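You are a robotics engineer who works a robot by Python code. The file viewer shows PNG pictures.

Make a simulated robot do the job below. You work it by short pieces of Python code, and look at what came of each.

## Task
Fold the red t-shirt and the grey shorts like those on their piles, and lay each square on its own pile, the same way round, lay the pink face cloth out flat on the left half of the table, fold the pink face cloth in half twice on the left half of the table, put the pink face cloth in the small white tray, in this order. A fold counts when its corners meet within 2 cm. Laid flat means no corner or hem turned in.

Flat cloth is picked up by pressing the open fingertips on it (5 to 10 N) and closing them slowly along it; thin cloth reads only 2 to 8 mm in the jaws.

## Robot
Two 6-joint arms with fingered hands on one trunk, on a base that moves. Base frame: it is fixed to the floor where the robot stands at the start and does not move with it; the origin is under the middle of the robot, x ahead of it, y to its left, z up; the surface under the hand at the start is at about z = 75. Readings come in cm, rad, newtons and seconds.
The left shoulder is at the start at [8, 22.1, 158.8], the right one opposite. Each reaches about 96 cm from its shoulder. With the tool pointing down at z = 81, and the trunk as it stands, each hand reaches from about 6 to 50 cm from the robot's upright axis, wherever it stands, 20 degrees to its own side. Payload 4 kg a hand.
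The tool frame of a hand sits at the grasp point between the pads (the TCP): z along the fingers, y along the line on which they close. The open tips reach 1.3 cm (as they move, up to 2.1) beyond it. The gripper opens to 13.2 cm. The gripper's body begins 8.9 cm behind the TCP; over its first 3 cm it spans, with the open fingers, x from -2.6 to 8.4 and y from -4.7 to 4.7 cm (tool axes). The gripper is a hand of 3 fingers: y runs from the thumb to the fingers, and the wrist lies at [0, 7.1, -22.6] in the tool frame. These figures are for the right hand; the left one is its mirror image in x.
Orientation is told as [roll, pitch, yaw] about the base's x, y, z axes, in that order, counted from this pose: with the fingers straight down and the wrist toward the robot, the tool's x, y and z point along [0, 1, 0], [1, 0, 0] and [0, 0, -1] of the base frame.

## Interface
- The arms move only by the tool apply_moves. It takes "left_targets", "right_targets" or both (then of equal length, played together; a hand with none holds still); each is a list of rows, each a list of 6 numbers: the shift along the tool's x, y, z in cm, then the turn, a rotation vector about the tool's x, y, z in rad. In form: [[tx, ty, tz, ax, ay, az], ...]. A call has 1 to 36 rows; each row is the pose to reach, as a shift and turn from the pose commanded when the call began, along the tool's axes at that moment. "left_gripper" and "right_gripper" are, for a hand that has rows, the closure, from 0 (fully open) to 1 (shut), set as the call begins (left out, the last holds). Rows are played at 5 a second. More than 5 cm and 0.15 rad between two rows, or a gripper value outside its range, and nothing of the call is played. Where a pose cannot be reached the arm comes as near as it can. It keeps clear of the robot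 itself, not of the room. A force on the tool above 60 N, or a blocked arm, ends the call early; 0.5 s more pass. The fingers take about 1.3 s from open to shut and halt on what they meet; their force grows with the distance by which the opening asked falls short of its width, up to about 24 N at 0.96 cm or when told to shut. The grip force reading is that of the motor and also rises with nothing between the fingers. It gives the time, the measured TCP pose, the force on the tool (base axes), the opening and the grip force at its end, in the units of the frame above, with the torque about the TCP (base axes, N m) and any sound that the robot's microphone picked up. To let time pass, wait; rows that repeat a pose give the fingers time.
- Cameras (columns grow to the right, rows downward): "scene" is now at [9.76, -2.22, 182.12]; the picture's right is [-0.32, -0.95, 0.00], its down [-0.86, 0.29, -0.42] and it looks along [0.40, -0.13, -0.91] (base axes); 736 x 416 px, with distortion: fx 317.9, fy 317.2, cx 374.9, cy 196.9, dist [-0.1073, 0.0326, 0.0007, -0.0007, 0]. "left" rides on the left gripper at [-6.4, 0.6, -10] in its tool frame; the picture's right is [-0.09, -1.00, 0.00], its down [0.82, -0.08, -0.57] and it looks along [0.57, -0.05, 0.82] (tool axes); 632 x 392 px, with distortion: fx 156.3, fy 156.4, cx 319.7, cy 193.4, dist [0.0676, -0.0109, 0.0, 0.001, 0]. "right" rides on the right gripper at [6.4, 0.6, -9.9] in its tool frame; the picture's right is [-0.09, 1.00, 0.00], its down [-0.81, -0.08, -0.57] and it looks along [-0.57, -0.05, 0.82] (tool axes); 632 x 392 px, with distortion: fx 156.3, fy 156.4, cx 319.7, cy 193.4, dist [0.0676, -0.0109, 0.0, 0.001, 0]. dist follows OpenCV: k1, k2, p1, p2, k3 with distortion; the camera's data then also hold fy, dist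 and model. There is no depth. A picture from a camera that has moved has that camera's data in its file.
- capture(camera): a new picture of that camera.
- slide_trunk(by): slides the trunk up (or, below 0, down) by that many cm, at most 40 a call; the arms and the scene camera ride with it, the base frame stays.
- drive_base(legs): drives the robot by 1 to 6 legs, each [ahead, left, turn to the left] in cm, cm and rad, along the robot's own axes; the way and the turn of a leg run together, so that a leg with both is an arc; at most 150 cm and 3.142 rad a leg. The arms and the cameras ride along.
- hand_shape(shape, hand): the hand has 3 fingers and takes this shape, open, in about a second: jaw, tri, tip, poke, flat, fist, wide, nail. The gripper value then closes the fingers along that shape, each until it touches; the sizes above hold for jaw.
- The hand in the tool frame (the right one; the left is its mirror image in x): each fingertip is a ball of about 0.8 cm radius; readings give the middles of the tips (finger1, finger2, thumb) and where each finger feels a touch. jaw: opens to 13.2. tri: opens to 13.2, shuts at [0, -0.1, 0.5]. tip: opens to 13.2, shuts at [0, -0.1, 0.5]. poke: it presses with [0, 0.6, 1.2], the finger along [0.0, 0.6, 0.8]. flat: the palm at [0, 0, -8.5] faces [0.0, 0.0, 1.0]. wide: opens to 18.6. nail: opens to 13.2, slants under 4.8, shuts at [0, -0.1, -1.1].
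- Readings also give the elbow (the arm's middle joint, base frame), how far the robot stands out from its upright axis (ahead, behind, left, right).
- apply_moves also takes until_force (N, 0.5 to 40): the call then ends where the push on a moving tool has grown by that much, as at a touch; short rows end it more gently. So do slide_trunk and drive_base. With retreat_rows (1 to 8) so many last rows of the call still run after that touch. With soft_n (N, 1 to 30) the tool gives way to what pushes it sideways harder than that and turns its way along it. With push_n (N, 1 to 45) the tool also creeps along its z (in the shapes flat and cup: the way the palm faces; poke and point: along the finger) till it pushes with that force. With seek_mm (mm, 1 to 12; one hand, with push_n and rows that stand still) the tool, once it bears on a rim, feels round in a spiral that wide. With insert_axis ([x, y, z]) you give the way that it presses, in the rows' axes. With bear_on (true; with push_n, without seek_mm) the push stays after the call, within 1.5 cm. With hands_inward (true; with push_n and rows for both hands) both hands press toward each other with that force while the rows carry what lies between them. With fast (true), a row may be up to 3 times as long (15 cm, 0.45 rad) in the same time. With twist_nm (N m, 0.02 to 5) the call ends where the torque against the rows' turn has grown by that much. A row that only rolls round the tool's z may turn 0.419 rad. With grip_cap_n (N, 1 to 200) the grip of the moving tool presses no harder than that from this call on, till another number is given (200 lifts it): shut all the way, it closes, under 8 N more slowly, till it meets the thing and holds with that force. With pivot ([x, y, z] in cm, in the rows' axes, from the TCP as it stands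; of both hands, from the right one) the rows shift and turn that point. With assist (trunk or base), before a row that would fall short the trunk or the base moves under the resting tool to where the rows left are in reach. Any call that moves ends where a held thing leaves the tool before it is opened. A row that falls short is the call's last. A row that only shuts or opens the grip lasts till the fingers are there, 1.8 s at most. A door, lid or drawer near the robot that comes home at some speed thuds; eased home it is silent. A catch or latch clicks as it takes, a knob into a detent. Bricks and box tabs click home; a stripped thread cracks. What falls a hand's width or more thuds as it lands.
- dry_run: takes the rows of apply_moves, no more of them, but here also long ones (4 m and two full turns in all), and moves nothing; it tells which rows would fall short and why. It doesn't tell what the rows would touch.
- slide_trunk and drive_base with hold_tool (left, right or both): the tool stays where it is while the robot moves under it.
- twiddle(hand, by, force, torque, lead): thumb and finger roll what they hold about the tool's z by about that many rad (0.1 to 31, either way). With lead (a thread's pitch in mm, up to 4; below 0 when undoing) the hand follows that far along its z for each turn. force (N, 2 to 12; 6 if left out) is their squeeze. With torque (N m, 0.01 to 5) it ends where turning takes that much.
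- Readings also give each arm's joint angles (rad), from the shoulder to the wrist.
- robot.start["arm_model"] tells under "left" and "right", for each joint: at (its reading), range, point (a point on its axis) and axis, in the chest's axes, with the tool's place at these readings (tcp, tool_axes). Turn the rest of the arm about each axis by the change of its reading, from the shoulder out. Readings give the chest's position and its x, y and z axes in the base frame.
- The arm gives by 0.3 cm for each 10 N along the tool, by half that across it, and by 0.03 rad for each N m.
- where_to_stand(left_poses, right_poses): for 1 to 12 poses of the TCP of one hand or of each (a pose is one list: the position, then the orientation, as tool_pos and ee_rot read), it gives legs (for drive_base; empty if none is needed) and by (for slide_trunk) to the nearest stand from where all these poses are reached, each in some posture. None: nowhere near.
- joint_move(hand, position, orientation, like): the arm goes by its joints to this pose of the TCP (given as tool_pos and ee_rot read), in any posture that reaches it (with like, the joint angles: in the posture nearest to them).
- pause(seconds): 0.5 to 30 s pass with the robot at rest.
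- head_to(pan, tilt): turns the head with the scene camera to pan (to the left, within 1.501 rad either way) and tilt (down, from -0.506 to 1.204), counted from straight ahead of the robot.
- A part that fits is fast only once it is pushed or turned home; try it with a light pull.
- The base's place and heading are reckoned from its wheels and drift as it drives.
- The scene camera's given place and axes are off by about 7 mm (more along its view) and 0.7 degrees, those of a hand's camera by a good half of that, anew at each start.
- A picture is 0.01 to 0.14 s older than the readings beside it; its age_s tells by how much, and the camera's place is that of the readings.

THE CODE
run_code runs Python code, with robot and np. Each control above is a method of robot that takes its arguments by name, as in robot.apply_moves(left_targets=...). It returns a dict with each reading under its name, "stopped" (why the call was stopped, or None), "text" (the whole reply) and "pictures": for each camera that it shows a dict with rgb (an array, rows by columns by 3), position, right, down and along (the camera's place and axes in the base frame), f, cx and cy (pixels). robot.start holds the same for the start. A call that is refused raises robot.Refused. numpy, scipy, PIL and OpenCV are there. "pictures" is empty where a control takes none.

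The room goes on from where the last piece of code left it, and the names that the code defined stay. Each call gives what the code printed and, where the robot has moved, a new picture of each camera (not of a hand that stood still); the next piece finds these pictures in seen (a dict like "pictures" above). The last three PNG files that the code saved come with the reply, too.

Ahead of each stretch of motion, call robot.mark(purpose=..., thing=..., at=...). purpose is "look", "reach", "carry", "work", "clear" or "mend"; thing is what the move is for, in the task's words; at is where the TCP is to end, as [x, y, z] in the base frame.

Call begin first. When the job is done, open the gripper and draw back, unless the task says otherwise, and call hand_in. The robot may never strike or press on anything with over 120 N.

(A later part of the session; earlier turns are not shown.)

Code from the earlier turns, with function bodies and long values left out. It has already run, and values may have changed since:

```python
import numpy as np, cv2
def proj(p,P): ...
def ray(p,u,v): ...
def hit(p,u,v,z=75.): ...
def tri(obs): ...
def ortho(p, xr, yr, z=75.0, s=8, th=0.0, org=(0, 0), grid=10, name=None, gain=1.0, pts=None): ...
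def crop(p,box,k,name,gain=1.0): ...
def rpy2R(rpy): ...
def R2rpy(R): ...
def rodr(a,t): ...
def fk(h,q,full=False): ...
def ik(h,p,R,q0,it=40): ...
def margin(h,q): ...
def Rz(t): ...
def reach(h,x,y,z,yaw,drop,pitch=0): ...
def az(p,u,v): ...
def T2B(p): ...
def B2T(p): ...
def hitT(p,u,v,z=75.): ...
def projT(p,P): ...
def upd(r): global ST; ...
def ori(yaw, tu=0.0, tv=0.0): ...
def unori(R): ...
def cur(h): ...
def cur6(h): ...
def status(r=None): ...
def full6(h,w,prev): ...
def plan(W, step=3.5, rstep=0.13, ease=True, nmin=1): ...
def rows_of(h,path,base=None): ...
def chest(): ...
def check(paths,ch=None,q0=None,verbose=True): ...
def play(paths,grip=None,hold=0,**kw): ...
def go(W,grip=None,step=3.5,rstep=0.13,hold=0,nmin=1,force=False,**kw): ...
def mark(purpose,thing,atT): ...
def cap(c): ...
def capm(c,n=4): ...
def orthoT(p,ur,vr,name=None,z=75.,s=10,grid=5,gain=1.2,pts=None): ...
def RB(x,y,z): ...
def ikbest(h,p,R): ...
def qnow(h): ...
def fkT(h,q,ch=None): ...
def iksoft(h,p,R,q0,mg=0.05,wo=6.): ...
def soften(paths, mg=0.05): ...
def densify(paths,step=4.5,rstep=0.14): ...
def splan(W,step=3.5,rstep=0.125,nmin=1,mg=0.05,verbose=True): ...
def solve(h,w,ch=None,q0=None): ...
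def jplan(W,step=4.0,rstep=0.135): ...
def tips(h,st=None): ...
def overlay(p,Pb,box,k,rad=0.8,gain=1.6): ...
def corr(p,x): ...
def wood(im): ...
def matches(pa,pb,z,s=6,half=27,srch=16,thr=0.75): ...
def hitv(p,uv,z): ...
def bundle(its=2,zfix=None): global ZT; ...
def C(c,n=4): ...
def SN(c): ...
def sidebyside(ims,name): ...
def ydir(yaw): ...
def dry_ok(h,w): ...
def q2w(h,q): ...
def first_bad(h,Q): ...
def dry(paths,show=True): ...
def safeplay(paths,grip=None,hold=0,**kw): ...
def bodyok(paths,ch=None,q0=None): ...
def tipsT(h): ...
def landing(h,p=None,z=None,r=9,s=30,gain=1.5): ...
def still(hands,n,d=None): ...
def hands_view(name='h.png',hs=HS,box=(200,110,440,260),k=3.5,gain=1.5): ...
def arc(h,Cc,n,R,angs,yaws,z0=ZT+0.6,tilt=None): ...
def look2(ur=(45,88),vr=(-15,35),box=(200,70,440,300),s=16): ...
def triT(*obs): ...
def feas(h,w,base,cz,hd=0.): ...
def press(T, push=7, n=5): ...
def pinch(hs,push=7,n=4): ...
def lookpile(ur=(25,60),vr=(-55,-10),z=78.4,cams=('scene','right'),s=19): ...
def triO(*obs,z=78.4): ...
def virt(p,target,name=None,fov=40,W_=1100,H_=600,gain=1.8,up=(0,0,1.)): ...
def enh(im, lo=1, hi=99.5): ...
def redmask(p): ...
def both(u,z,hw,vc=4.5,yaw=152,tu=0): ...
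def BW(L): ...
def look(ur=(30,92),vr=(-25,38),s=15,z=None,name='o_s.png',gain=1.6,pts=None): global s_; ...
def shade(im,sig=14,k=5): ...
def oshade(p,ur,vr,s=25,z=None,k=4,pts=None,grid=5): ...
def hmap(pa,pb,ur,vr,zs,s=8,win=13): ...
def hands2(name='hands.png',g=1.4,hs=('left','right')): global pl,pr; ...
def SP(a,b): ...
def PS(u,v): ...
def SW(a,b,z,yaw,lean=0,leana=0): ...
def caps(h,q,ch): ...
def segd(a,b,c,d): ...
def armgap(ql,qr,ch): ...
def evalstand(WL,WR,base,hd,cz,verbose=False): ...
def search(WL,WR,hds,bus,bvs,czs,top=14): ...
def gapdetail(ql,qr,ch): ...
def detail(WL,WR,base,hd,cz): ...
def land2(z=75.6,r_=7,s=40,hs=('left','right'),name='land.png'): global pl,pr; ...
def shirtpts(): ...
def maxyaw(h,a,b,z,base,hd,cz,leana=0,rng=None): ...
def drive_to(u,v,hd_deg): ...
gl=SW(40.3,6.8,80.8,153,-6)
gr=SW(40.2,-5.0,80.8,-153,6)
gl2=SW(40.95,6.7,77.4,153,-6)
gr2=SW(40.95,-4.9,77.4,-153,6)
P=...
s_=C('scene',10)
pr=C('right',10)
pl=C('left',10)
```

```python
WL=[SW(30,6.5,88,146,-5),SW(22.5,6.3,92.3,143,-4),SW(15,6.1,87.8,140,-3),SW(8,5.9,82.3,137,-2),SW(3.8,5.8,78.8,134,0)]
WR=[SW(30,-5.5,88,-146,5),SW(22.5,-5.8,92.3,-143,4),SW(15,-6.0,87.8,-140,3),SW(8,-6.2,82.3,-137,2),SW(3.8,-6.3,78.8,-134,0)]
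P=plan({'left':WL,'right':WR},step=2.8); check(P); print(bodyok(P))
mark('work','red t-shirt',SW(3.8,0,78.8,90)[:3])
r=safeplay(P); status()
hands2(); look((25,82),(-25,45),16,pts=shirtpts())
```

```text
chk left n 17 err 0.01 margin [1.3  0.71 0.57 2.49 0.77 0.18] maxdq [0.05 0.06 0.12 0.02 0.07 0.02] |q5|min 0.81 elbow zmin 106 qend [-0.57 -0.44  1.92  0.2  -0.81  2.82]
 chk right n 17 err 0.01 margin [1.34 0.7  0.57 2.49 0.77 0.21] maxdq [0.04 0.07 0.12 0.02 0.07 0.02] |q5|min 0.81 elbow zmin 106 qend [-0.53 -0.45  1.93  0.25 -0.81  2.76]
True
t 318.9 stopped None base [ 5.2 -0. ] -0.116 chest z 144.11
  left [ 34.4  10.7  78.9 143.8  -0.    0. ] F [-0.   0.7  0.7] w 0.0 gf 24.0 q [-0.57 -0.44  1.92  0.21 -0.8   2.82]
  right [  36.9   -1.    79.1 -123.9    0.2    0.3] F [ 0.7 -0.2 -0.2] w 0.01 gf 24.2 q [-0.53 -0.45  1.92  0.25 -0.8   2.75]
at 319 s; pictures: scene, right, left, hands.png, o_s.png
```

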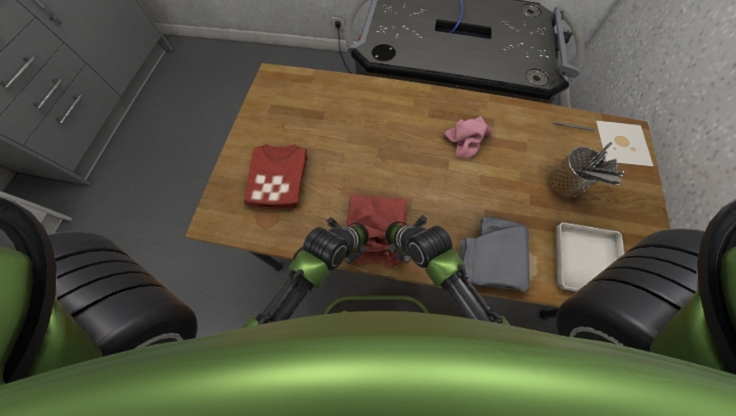

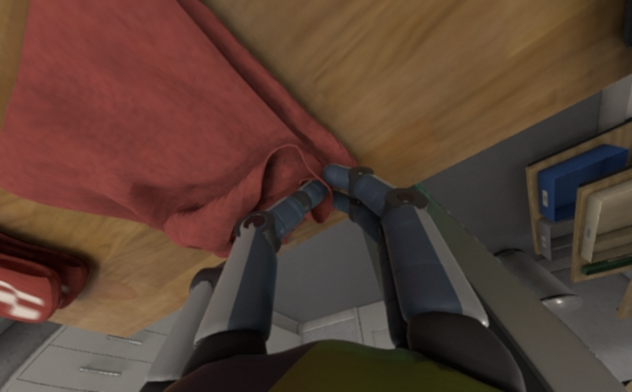

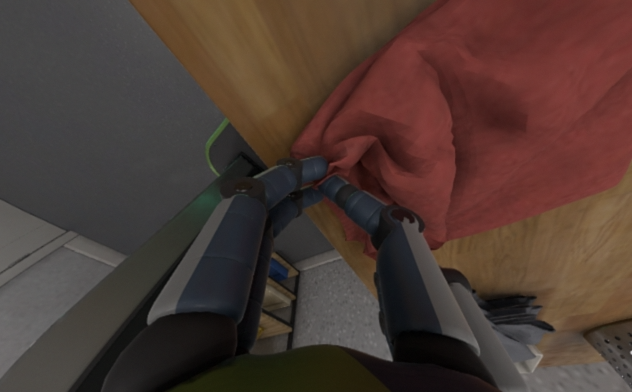

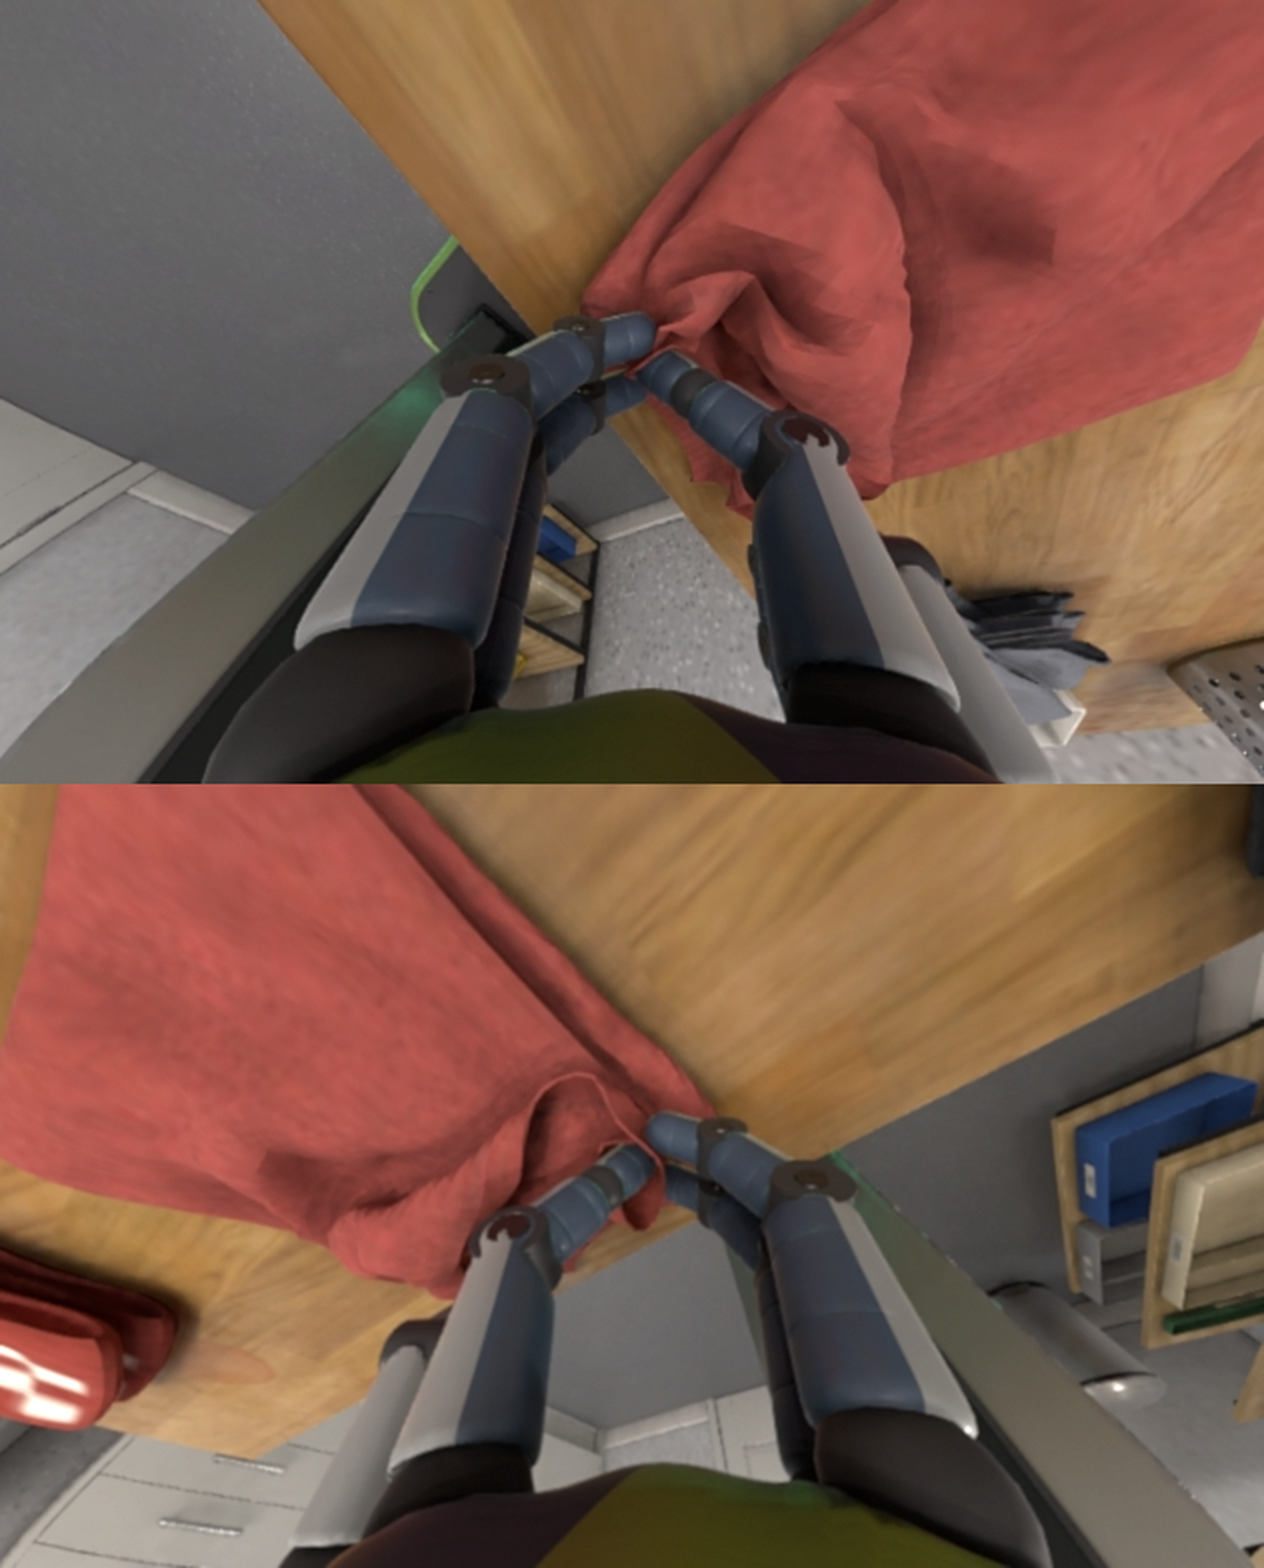

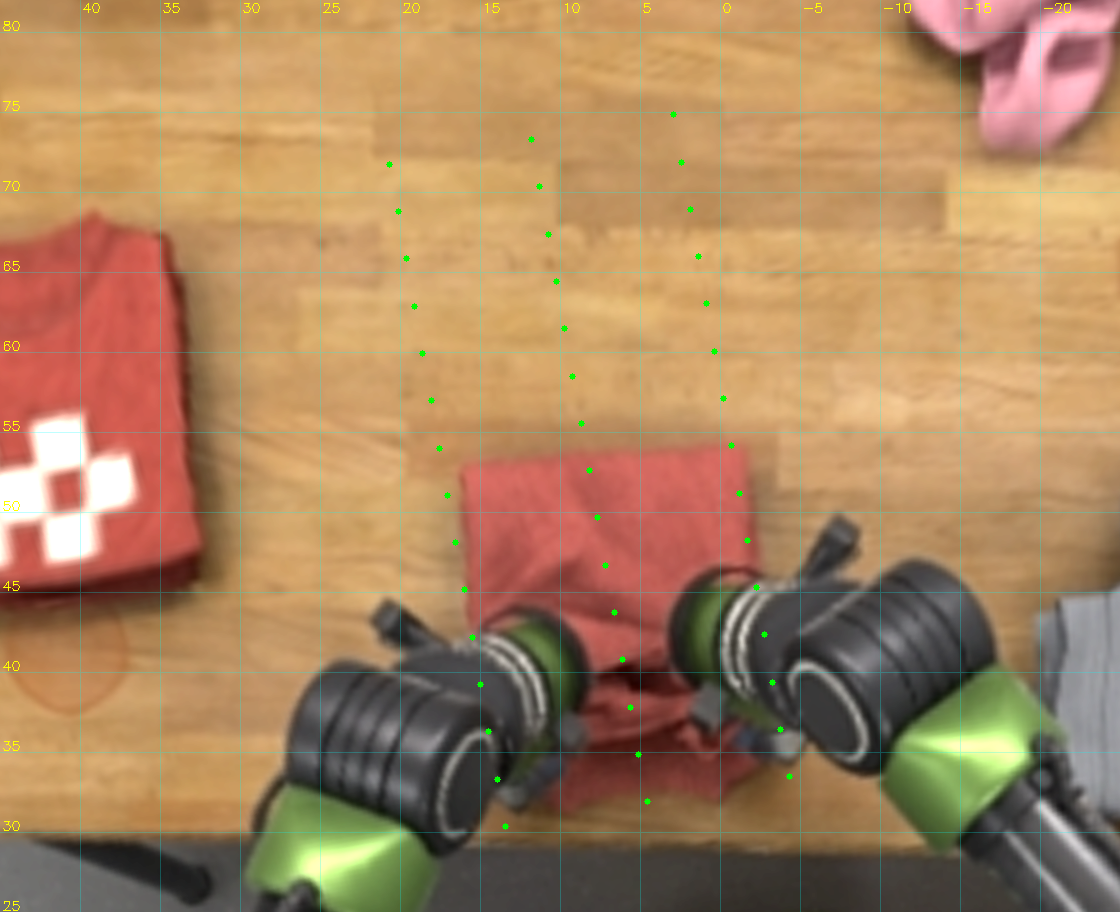

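```python
P=plan({'left':[SW(2.5,5.9,78.5,132,0)],'right':[SW(3.4,-6.5,78.5,-132,0)]},step=1.5); check(P); r=safeplay(P)
mark('clear','red t-shirt',SW(1,0,85,90)[:3])
r=upd(robot.apply_moves(**still(['left','right'],1),left_gripper=0.85,right_gripper=0.85))
WL=[SW(0.2,6.9,78.8,128,0),SW(-0.8,8.5,81.5,125,0),SW(1.5,13,85,125,0)]
WR=[SW(1.0,-7.5,78.8,-128,0),SW(-0.2,-9,81.5,-125,0),SW(2,-13.5,85,-125,0)]
P=plan({'left':WL,'right':WR},step=2.2); check(P); print(bodyok(P))
r=safeplay(P); status()
hands2(); look((25,62),(-15,30),24,z=76.5)
```

```text
chk left n 1 err 0.00 margin [1.28 0.68 0.64 2.64 1.21 0.21] maxdq [0.02 0.02 0.01 0.02 0.01 0.03] |q5|min 0.79 elbow zmin 109 qend [-0.59 -0.47  1.93  0.22 -0.79  2.79]
 chk right n 1 err 0.00 margin [1.35 0.69 0.64 2.58 1.19 0.31] maxdq [0.01 0.01 0.   0.03 0.01 0.05] |q5|min 0.81 elbow zmin 109 qend [-0.52 -0.46  1.92  0.29 -0.81  2.69]
 chk left n 8 err 0.01 margin [1.28 0.55 0.38 2.35 0.9  0.24] maxdq [0.1  0.04 0.06 0.05 0.07 0.09] |q5|min 0.78 elbow zmin 109 qend [-0.21 -0.58  2.18  0.51 -1.11  2.28]
 chk right n 8 err 0.02 margin [1.34 0.55 0.39 2.32 0.86 0.33] maxdq [0.1  0.04 0.06 0.06 0.07 0.09] |q5|min 0.81 elbow zmin 109 qend [-0.15 -0.57  2.17  0.54 -1.14  2.22]
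True
t 322.9 stopped None base [ 5.2 -0. ] -0.116 chest z 144.11
  left [ 31.1  17.9  84.9 134.6   0.5  -0.2] F [ 0.7 -0.1  0.4] w 2.1 gf 0.1 q [-0.19 -0.59  2.17  0.53 -1.09  2.24]
  right [  36.2   -8.5   85.  -114.6    0.1    0.2] F [ 0.4 -0.2  0.1] w 1.99 gf 0.1 q [-0.15 -0.57  2.16  0.55 -1.14  2.2 ]
at 323 s; pictures: scene, right, left, hands.png, o_s.png
```

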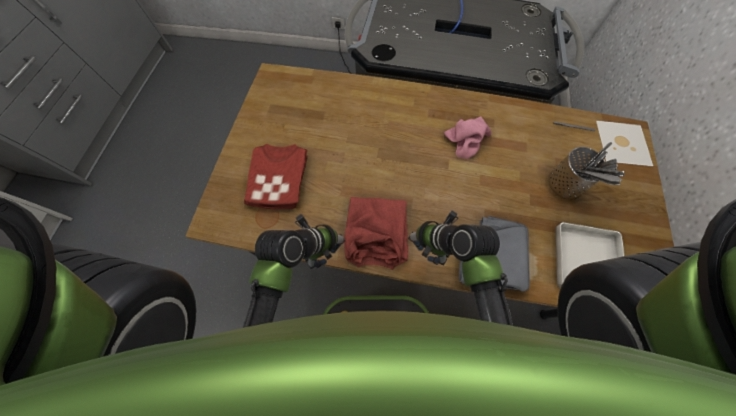

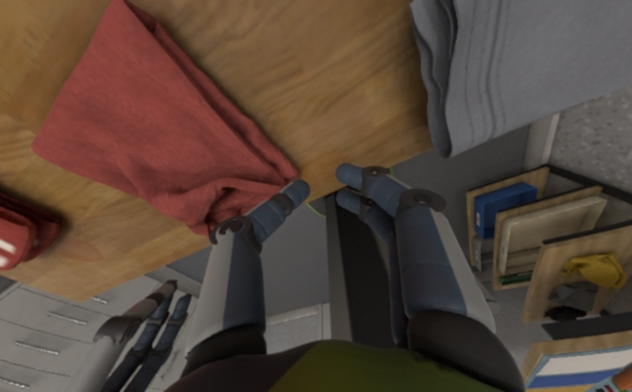

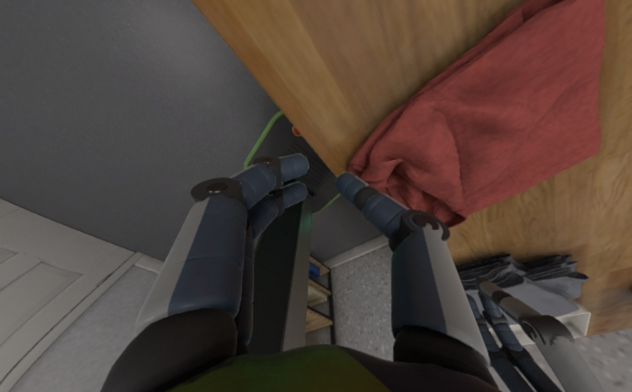

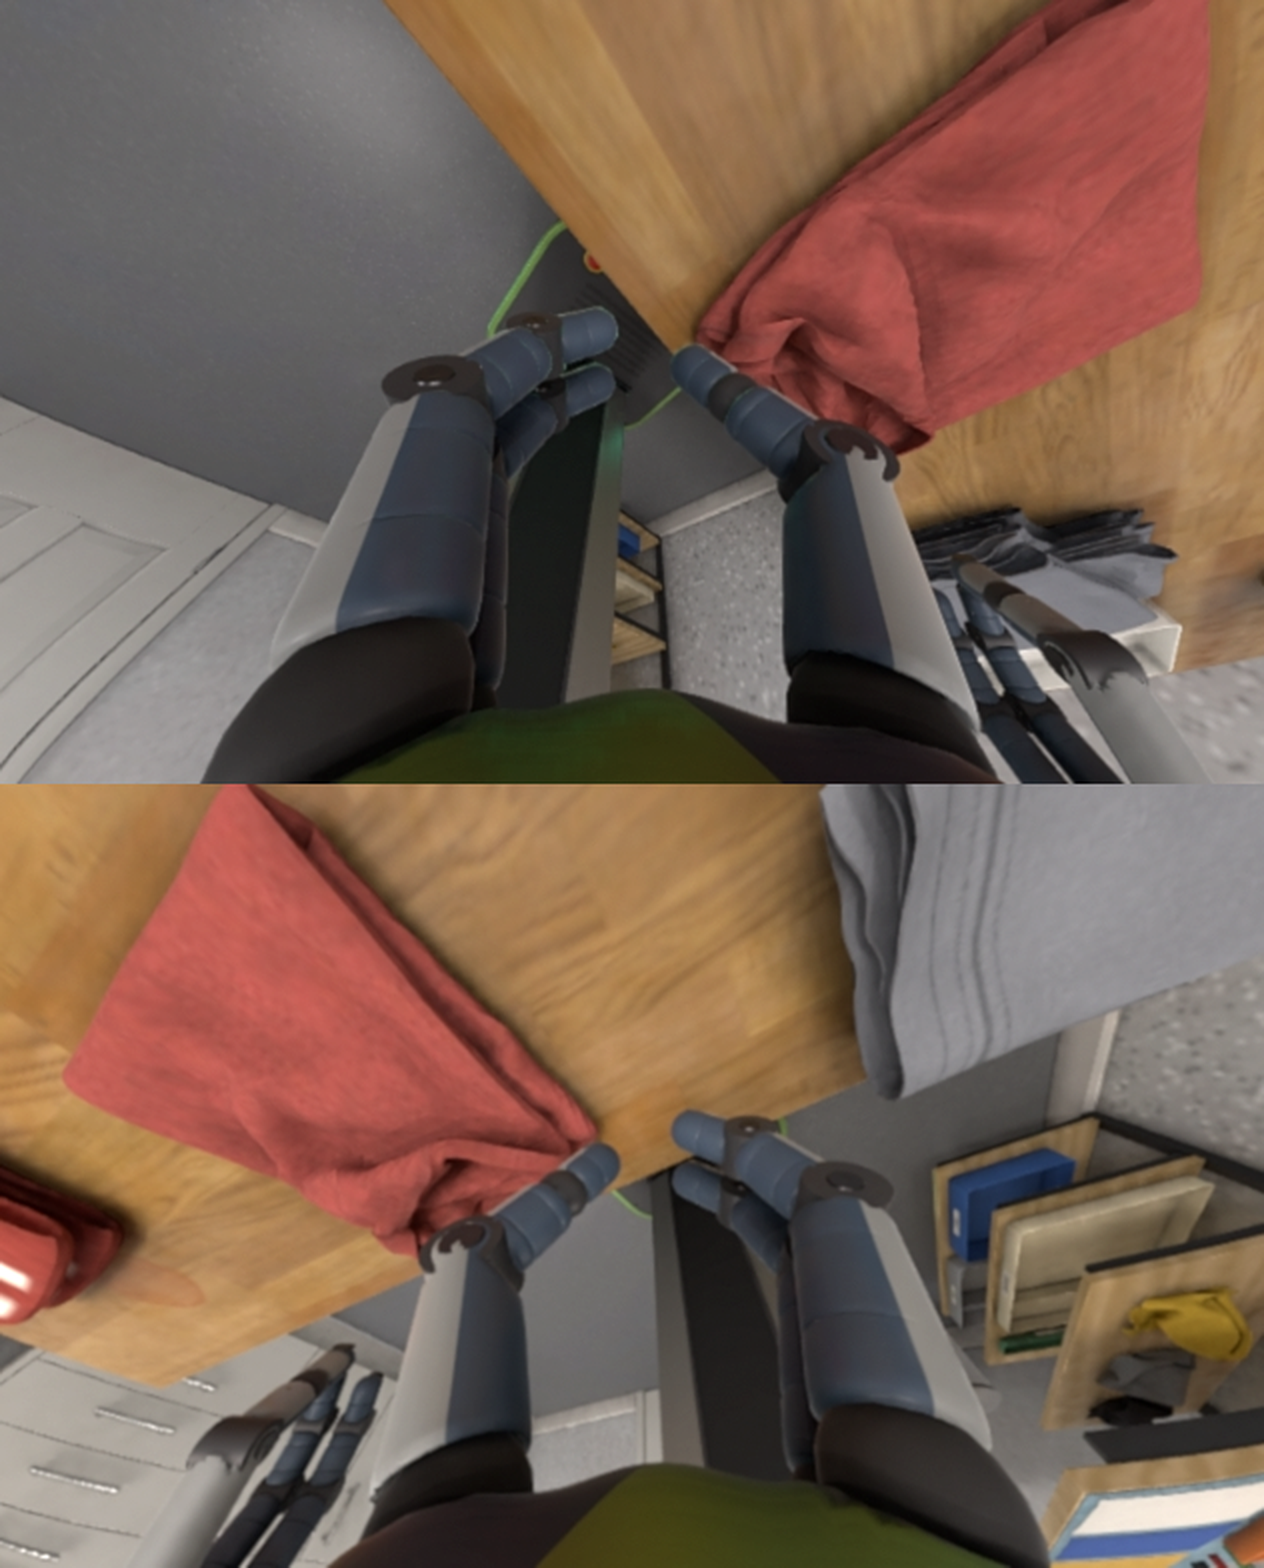

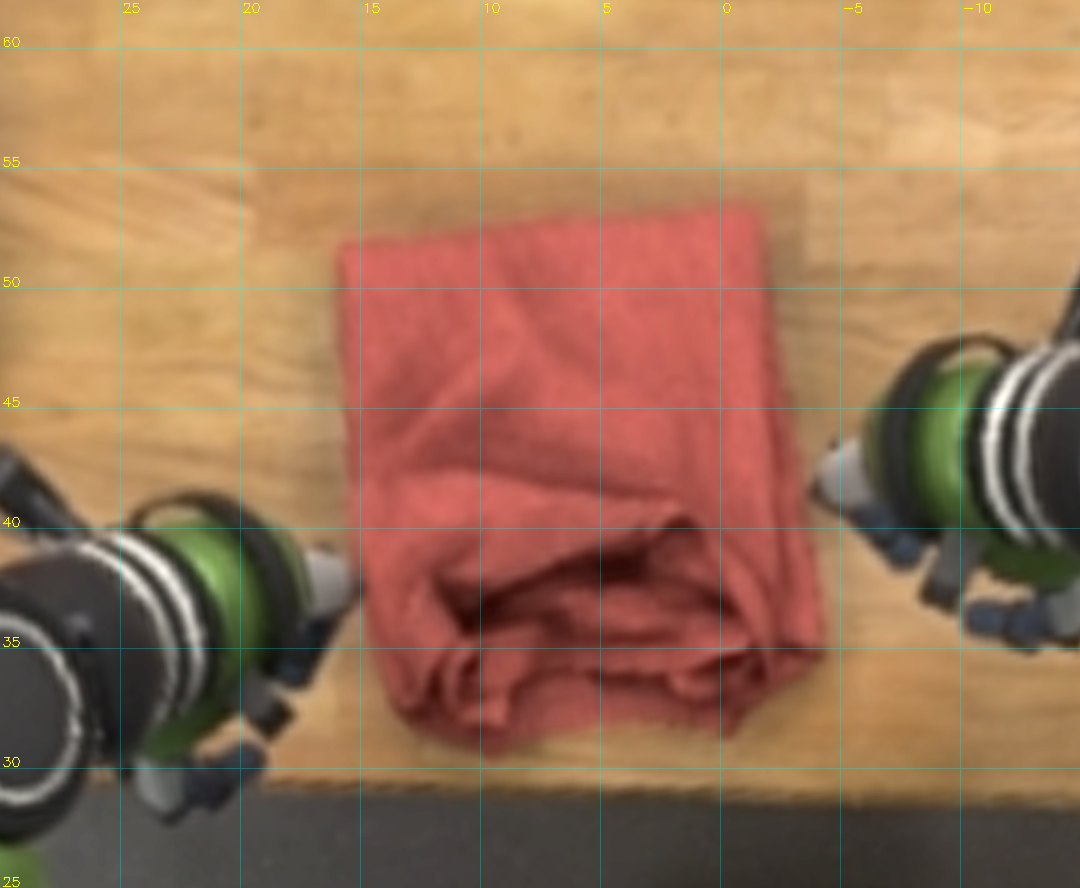

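```python
s_=C('scene',12); pr=C('right',10); pl=C('left',10)
crop(pr,(130,140,320,260),6,'a.png',gain=1.7)
crop(pl,(330,90,500,240),6,'c.png',gain=1.7)
crop(s_,(335,190,420,275),12,'b.png',gain=1.9)
```

```text
at 323 s; pictures: a.png, c.png, b.png
```

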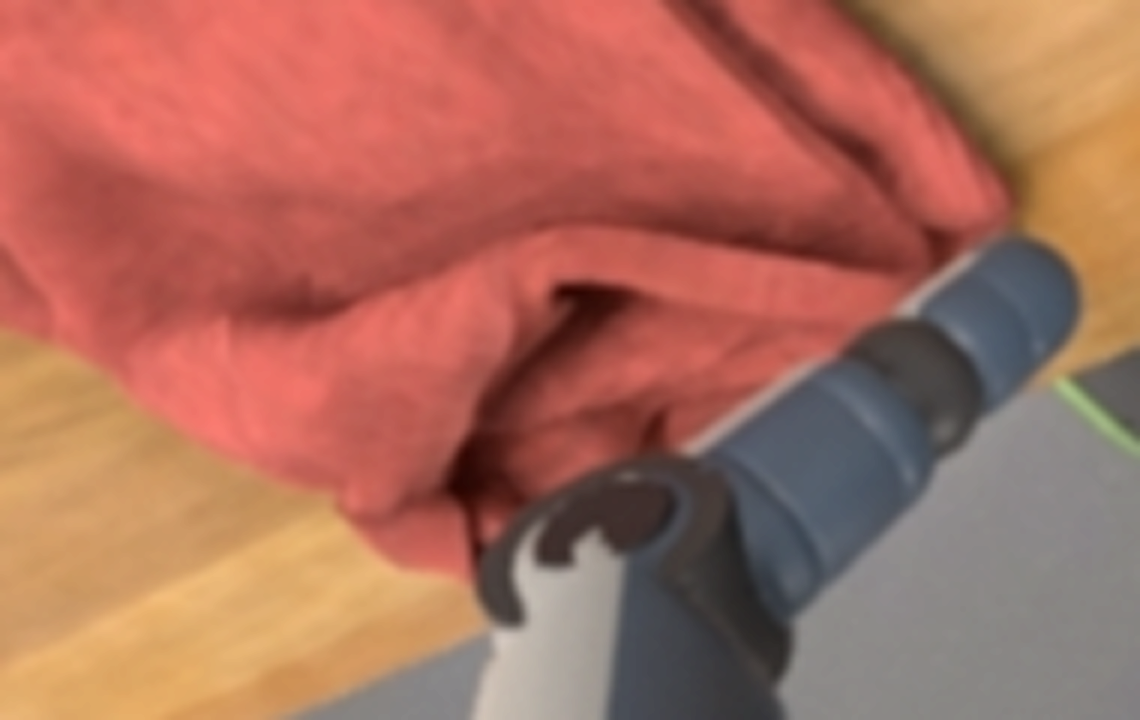

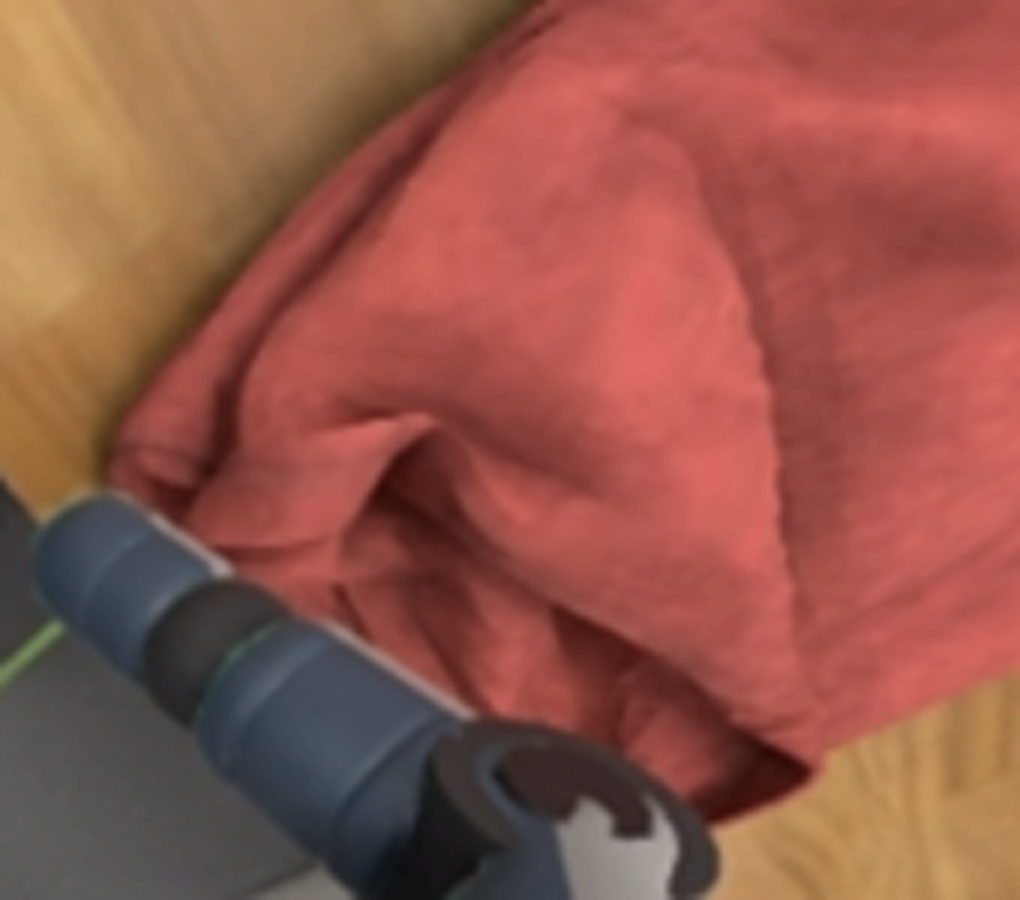

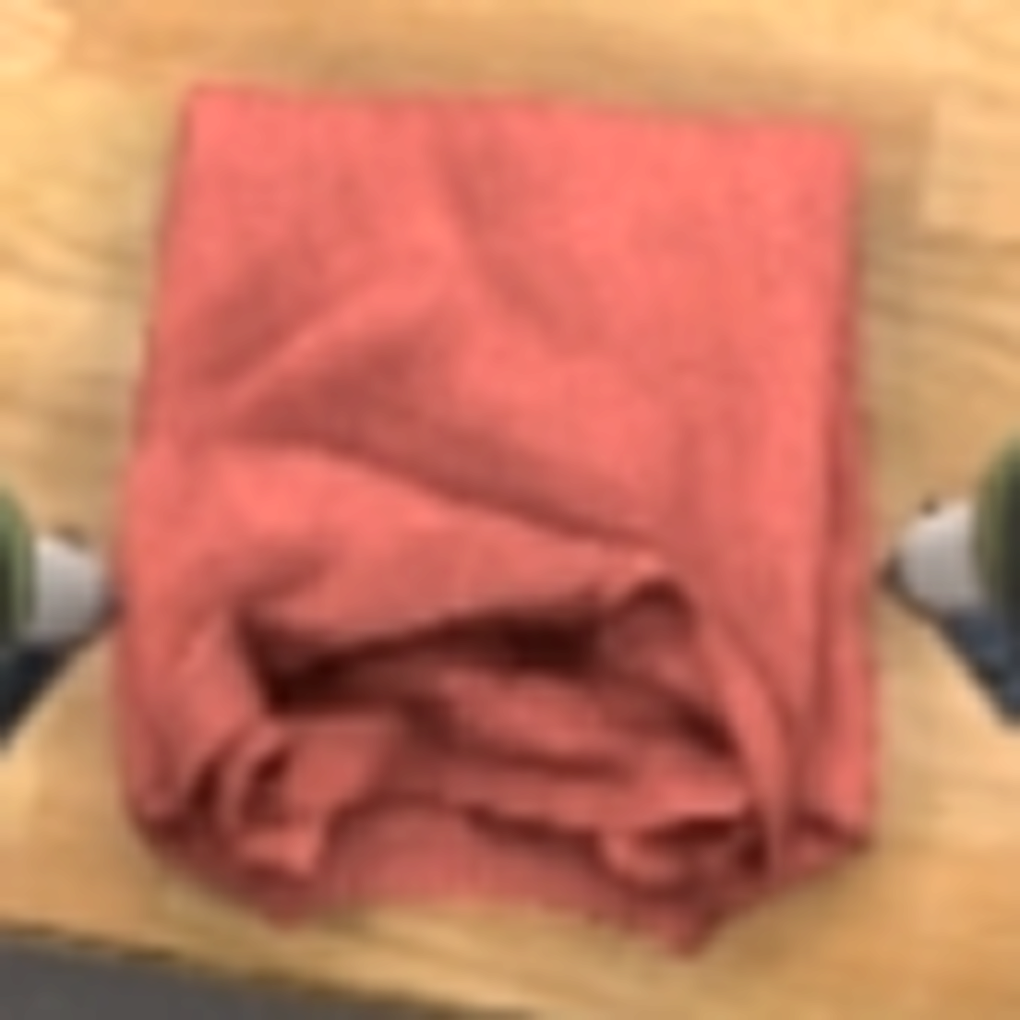

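```python
print(triT((s_,335+665/12-0.5,190+570/12-0.5),(pr,130+570/6-0.5,140+280/6-0.5),(pl,330+815/6-0.5,90+770/6-0.5)))
print(triT((s_,335+240/12-0.5,190+615/12-0.5),(pl,330+425/6-0.5,90+420/6-0.5)))
print(triT((s_,335+190/12-0.5,190+95/12-0.5),(pr,33.5,147)))
print(triT((s_,335+850/12-0.5,190+130/12-0.5),(pl,600,152)))
# crest line: intersect scene-ray planes with left-cam crest points
for (x,y) in [(700,200),(765,380),(795,600)]:
    best=None
    for z in np.arange(76,83,0.1):
        P3=hitT(pl,330+x/6-0.5,90+y/6-0.5,z); uv=projT(s_,P3); uv=np.array(uv).ravel()[:2]
        X=(uv[0]+0.5-335)*12; Y=(uv[1]+0.5-190)*12
        yy=np.interp(X,[220,320,450,650],[440,447,495,548])
        e=abs(Y-yy)
        if best is None or e<best[0]: best=(e,np.round(P3,1),X,Y)
    print(best)
```

```text
(array([39.5,  1.6, 81. ]), array([0.04, 0.12, 0.13]))
(array([37.4, 11.6, 78.6]), array([0.04, 0.04]))
(array([50.7, 15.4, 79. ]), array([0.14, 0.14]))
(array([53. , -1.4, 77.8]), array([0.15, 0.15]))
(np.float64(11.232311900519903), array([41.7, 12.9, 79.5]), np.float64(219.8367846271576), np.float64(428.7676880994801))
(np.float64(0.15051051450421937), array([41.3, 10.1, 80.4]), np.float64(328.6543174142223), np.float64(450.34595079052474))
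(np.float64(0.27043745708425604), array([40.3,  6.1, 81. ]), np.float64(486.2106491169304), np.float64(504.86625947307084))
at 323 s; pictures: none, as the robot has not moved
```

```python
mark('mend','red t-shirt',[39.8,6,80])
P=plan({'left':[(37,9,85.5,141,0,0),(39.8,6.0,84,146,0,0),(39.8,6.0,80.1,146,0,0)]},step=3.0); check(P); print(bodyok(P))
ql,_=solve('left',P['left'][-1]); print(gapdetail(ql,qnow('right'),chest()))
r=safeplay(P,grip={'left':0.66}); status()
hands2()
```

```text
chk left n 8 err 0.72 margin [1.2  0.58 0.39 2.37 0.92 0.  ] maxdq [0.12 0.07 0.09 0.1  0.06 0.17] |q5|min 0.87 elbow zmin 107 qend [-0.67 -0.27  1.83  0.08 -0.87  3.  ]
True
[(4.8, 'body', 'thumb'), (5.3, 'body', 'body')]
t 324.9 stopped None base [ 5.2 -0. ] -0.116 chest z 144.11
  left [ 40.    5.9  80.1 145.8   0.    0.2] F [ 0.2 -0.3 -0.7] w 4.47 gf 0.0 q [-0.66 -0.26  1.82  0.08 -0.86  3.01]
  right [  36.2   -8.5   85.  -114.6    0.1    0.2] F [-0.1 -1.   0.6] w 1.99 gf 0.1 q [-0.15 -0.57  2.16  0.55 -1.14  2.2 ]
at 326 s; pictures: scene, left, hands.png
```

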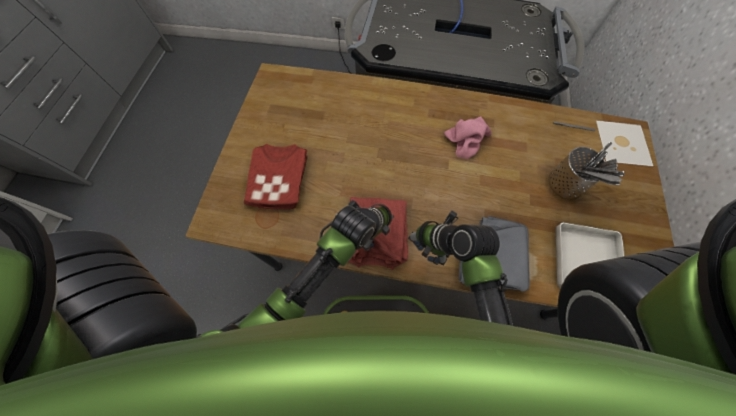

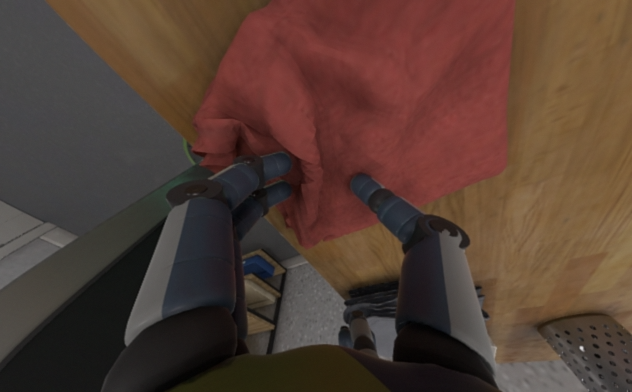

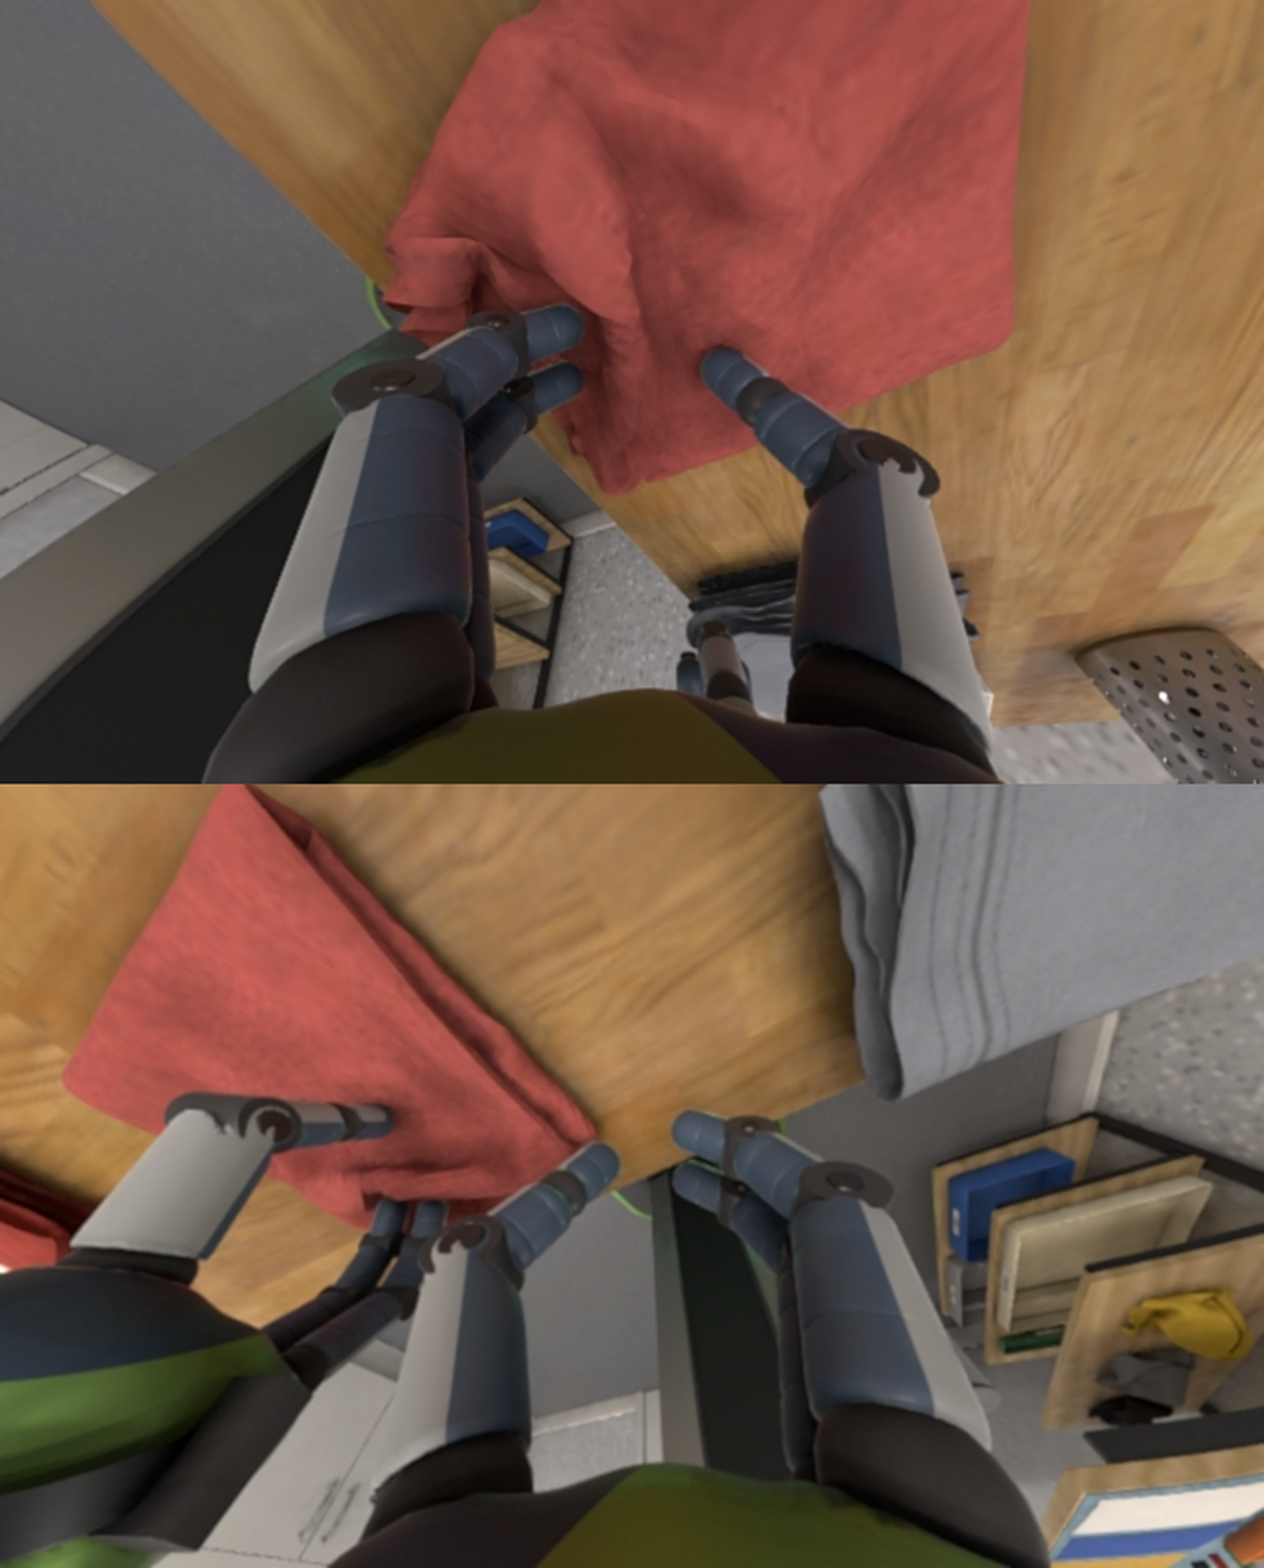

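```python
P=plan({'left':[(37,6.2,79.6,141,0,0),(33.5,6.6,78.9,136,0,0),(31.2,7.0,78.9,132,0,0)]},step=1.6); check(P); print(bodyok(P))
r=safeplay(P); status()
P=plan({'left':[(30.8,9,82,131,0,0),(31.5,16,85,133,0,0)]},step=3.0); check(P)
r=safeplay(P,grip={'left':0.7}); status()
hands2(); look((25,62),(-15,30),24,z=76.5)
```

```text
chk left n 8 err 0.02 margin [1.12 0.69 0.63 2.63 1.13 0.01] maxdq [0.01 0.03 0.02 0.03 0.02 0.04] |q5|min 0.81 elbow zmin 107 qend [-0.74 -0.46  1.94  0.24 -0.81  2.77]
True
t 327.8 stopped None base [ 5.2 -0. ] -0.116 chest z 144.11
  left [ 31.    6.9  78.9 132.4  -0.1   0. ] F [ 0.3 -0.3  1. ] w 4.48 gf 0.1 q [-0.75 -0.46  1.93  0.22 -0.79  2.79]
  right [  36.2   -8.5   85.  -114.6    0.1    0.2] F [-0.3  0.   0.2] w 1.99 gf 0.1 q [-0.15 -0.57  2.16  0.55 -1.14  2.2 ]
 chk left n 6 err 0.02 margin [1.14 0.59 0.39 2.38 0.92 0.24] maxdq [0.13 0.03 0.07 0.07 0.06 0.12] |q5|min 0.79 elbow zmin 109 qend [-0.29 -0.57  2.17  0.48 -1.09  2.33]
t 329.5 stopped None base [ 5.2 -0. ] -0.116 chest z 144.11
  left [ 31.3  16.   85.2 132.9  -0.1  -0.2] F [ 0.1 -0.6 -0.6] w 4.0 gf 0.0 q [-0.28 -0.57  2.17  0.49 -1.09  2.32]
  right [  36.2   -8.7   85.1 -114.6    0.1    0.2] F [-0.1 -0.1  0. ] w 1.99 gf 0.0 q [-0.15 -0.57  2.17  0.55 -1.14  2.2 ]
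at 330 s; pictures: scene, left, hands.png, o_s.png
```

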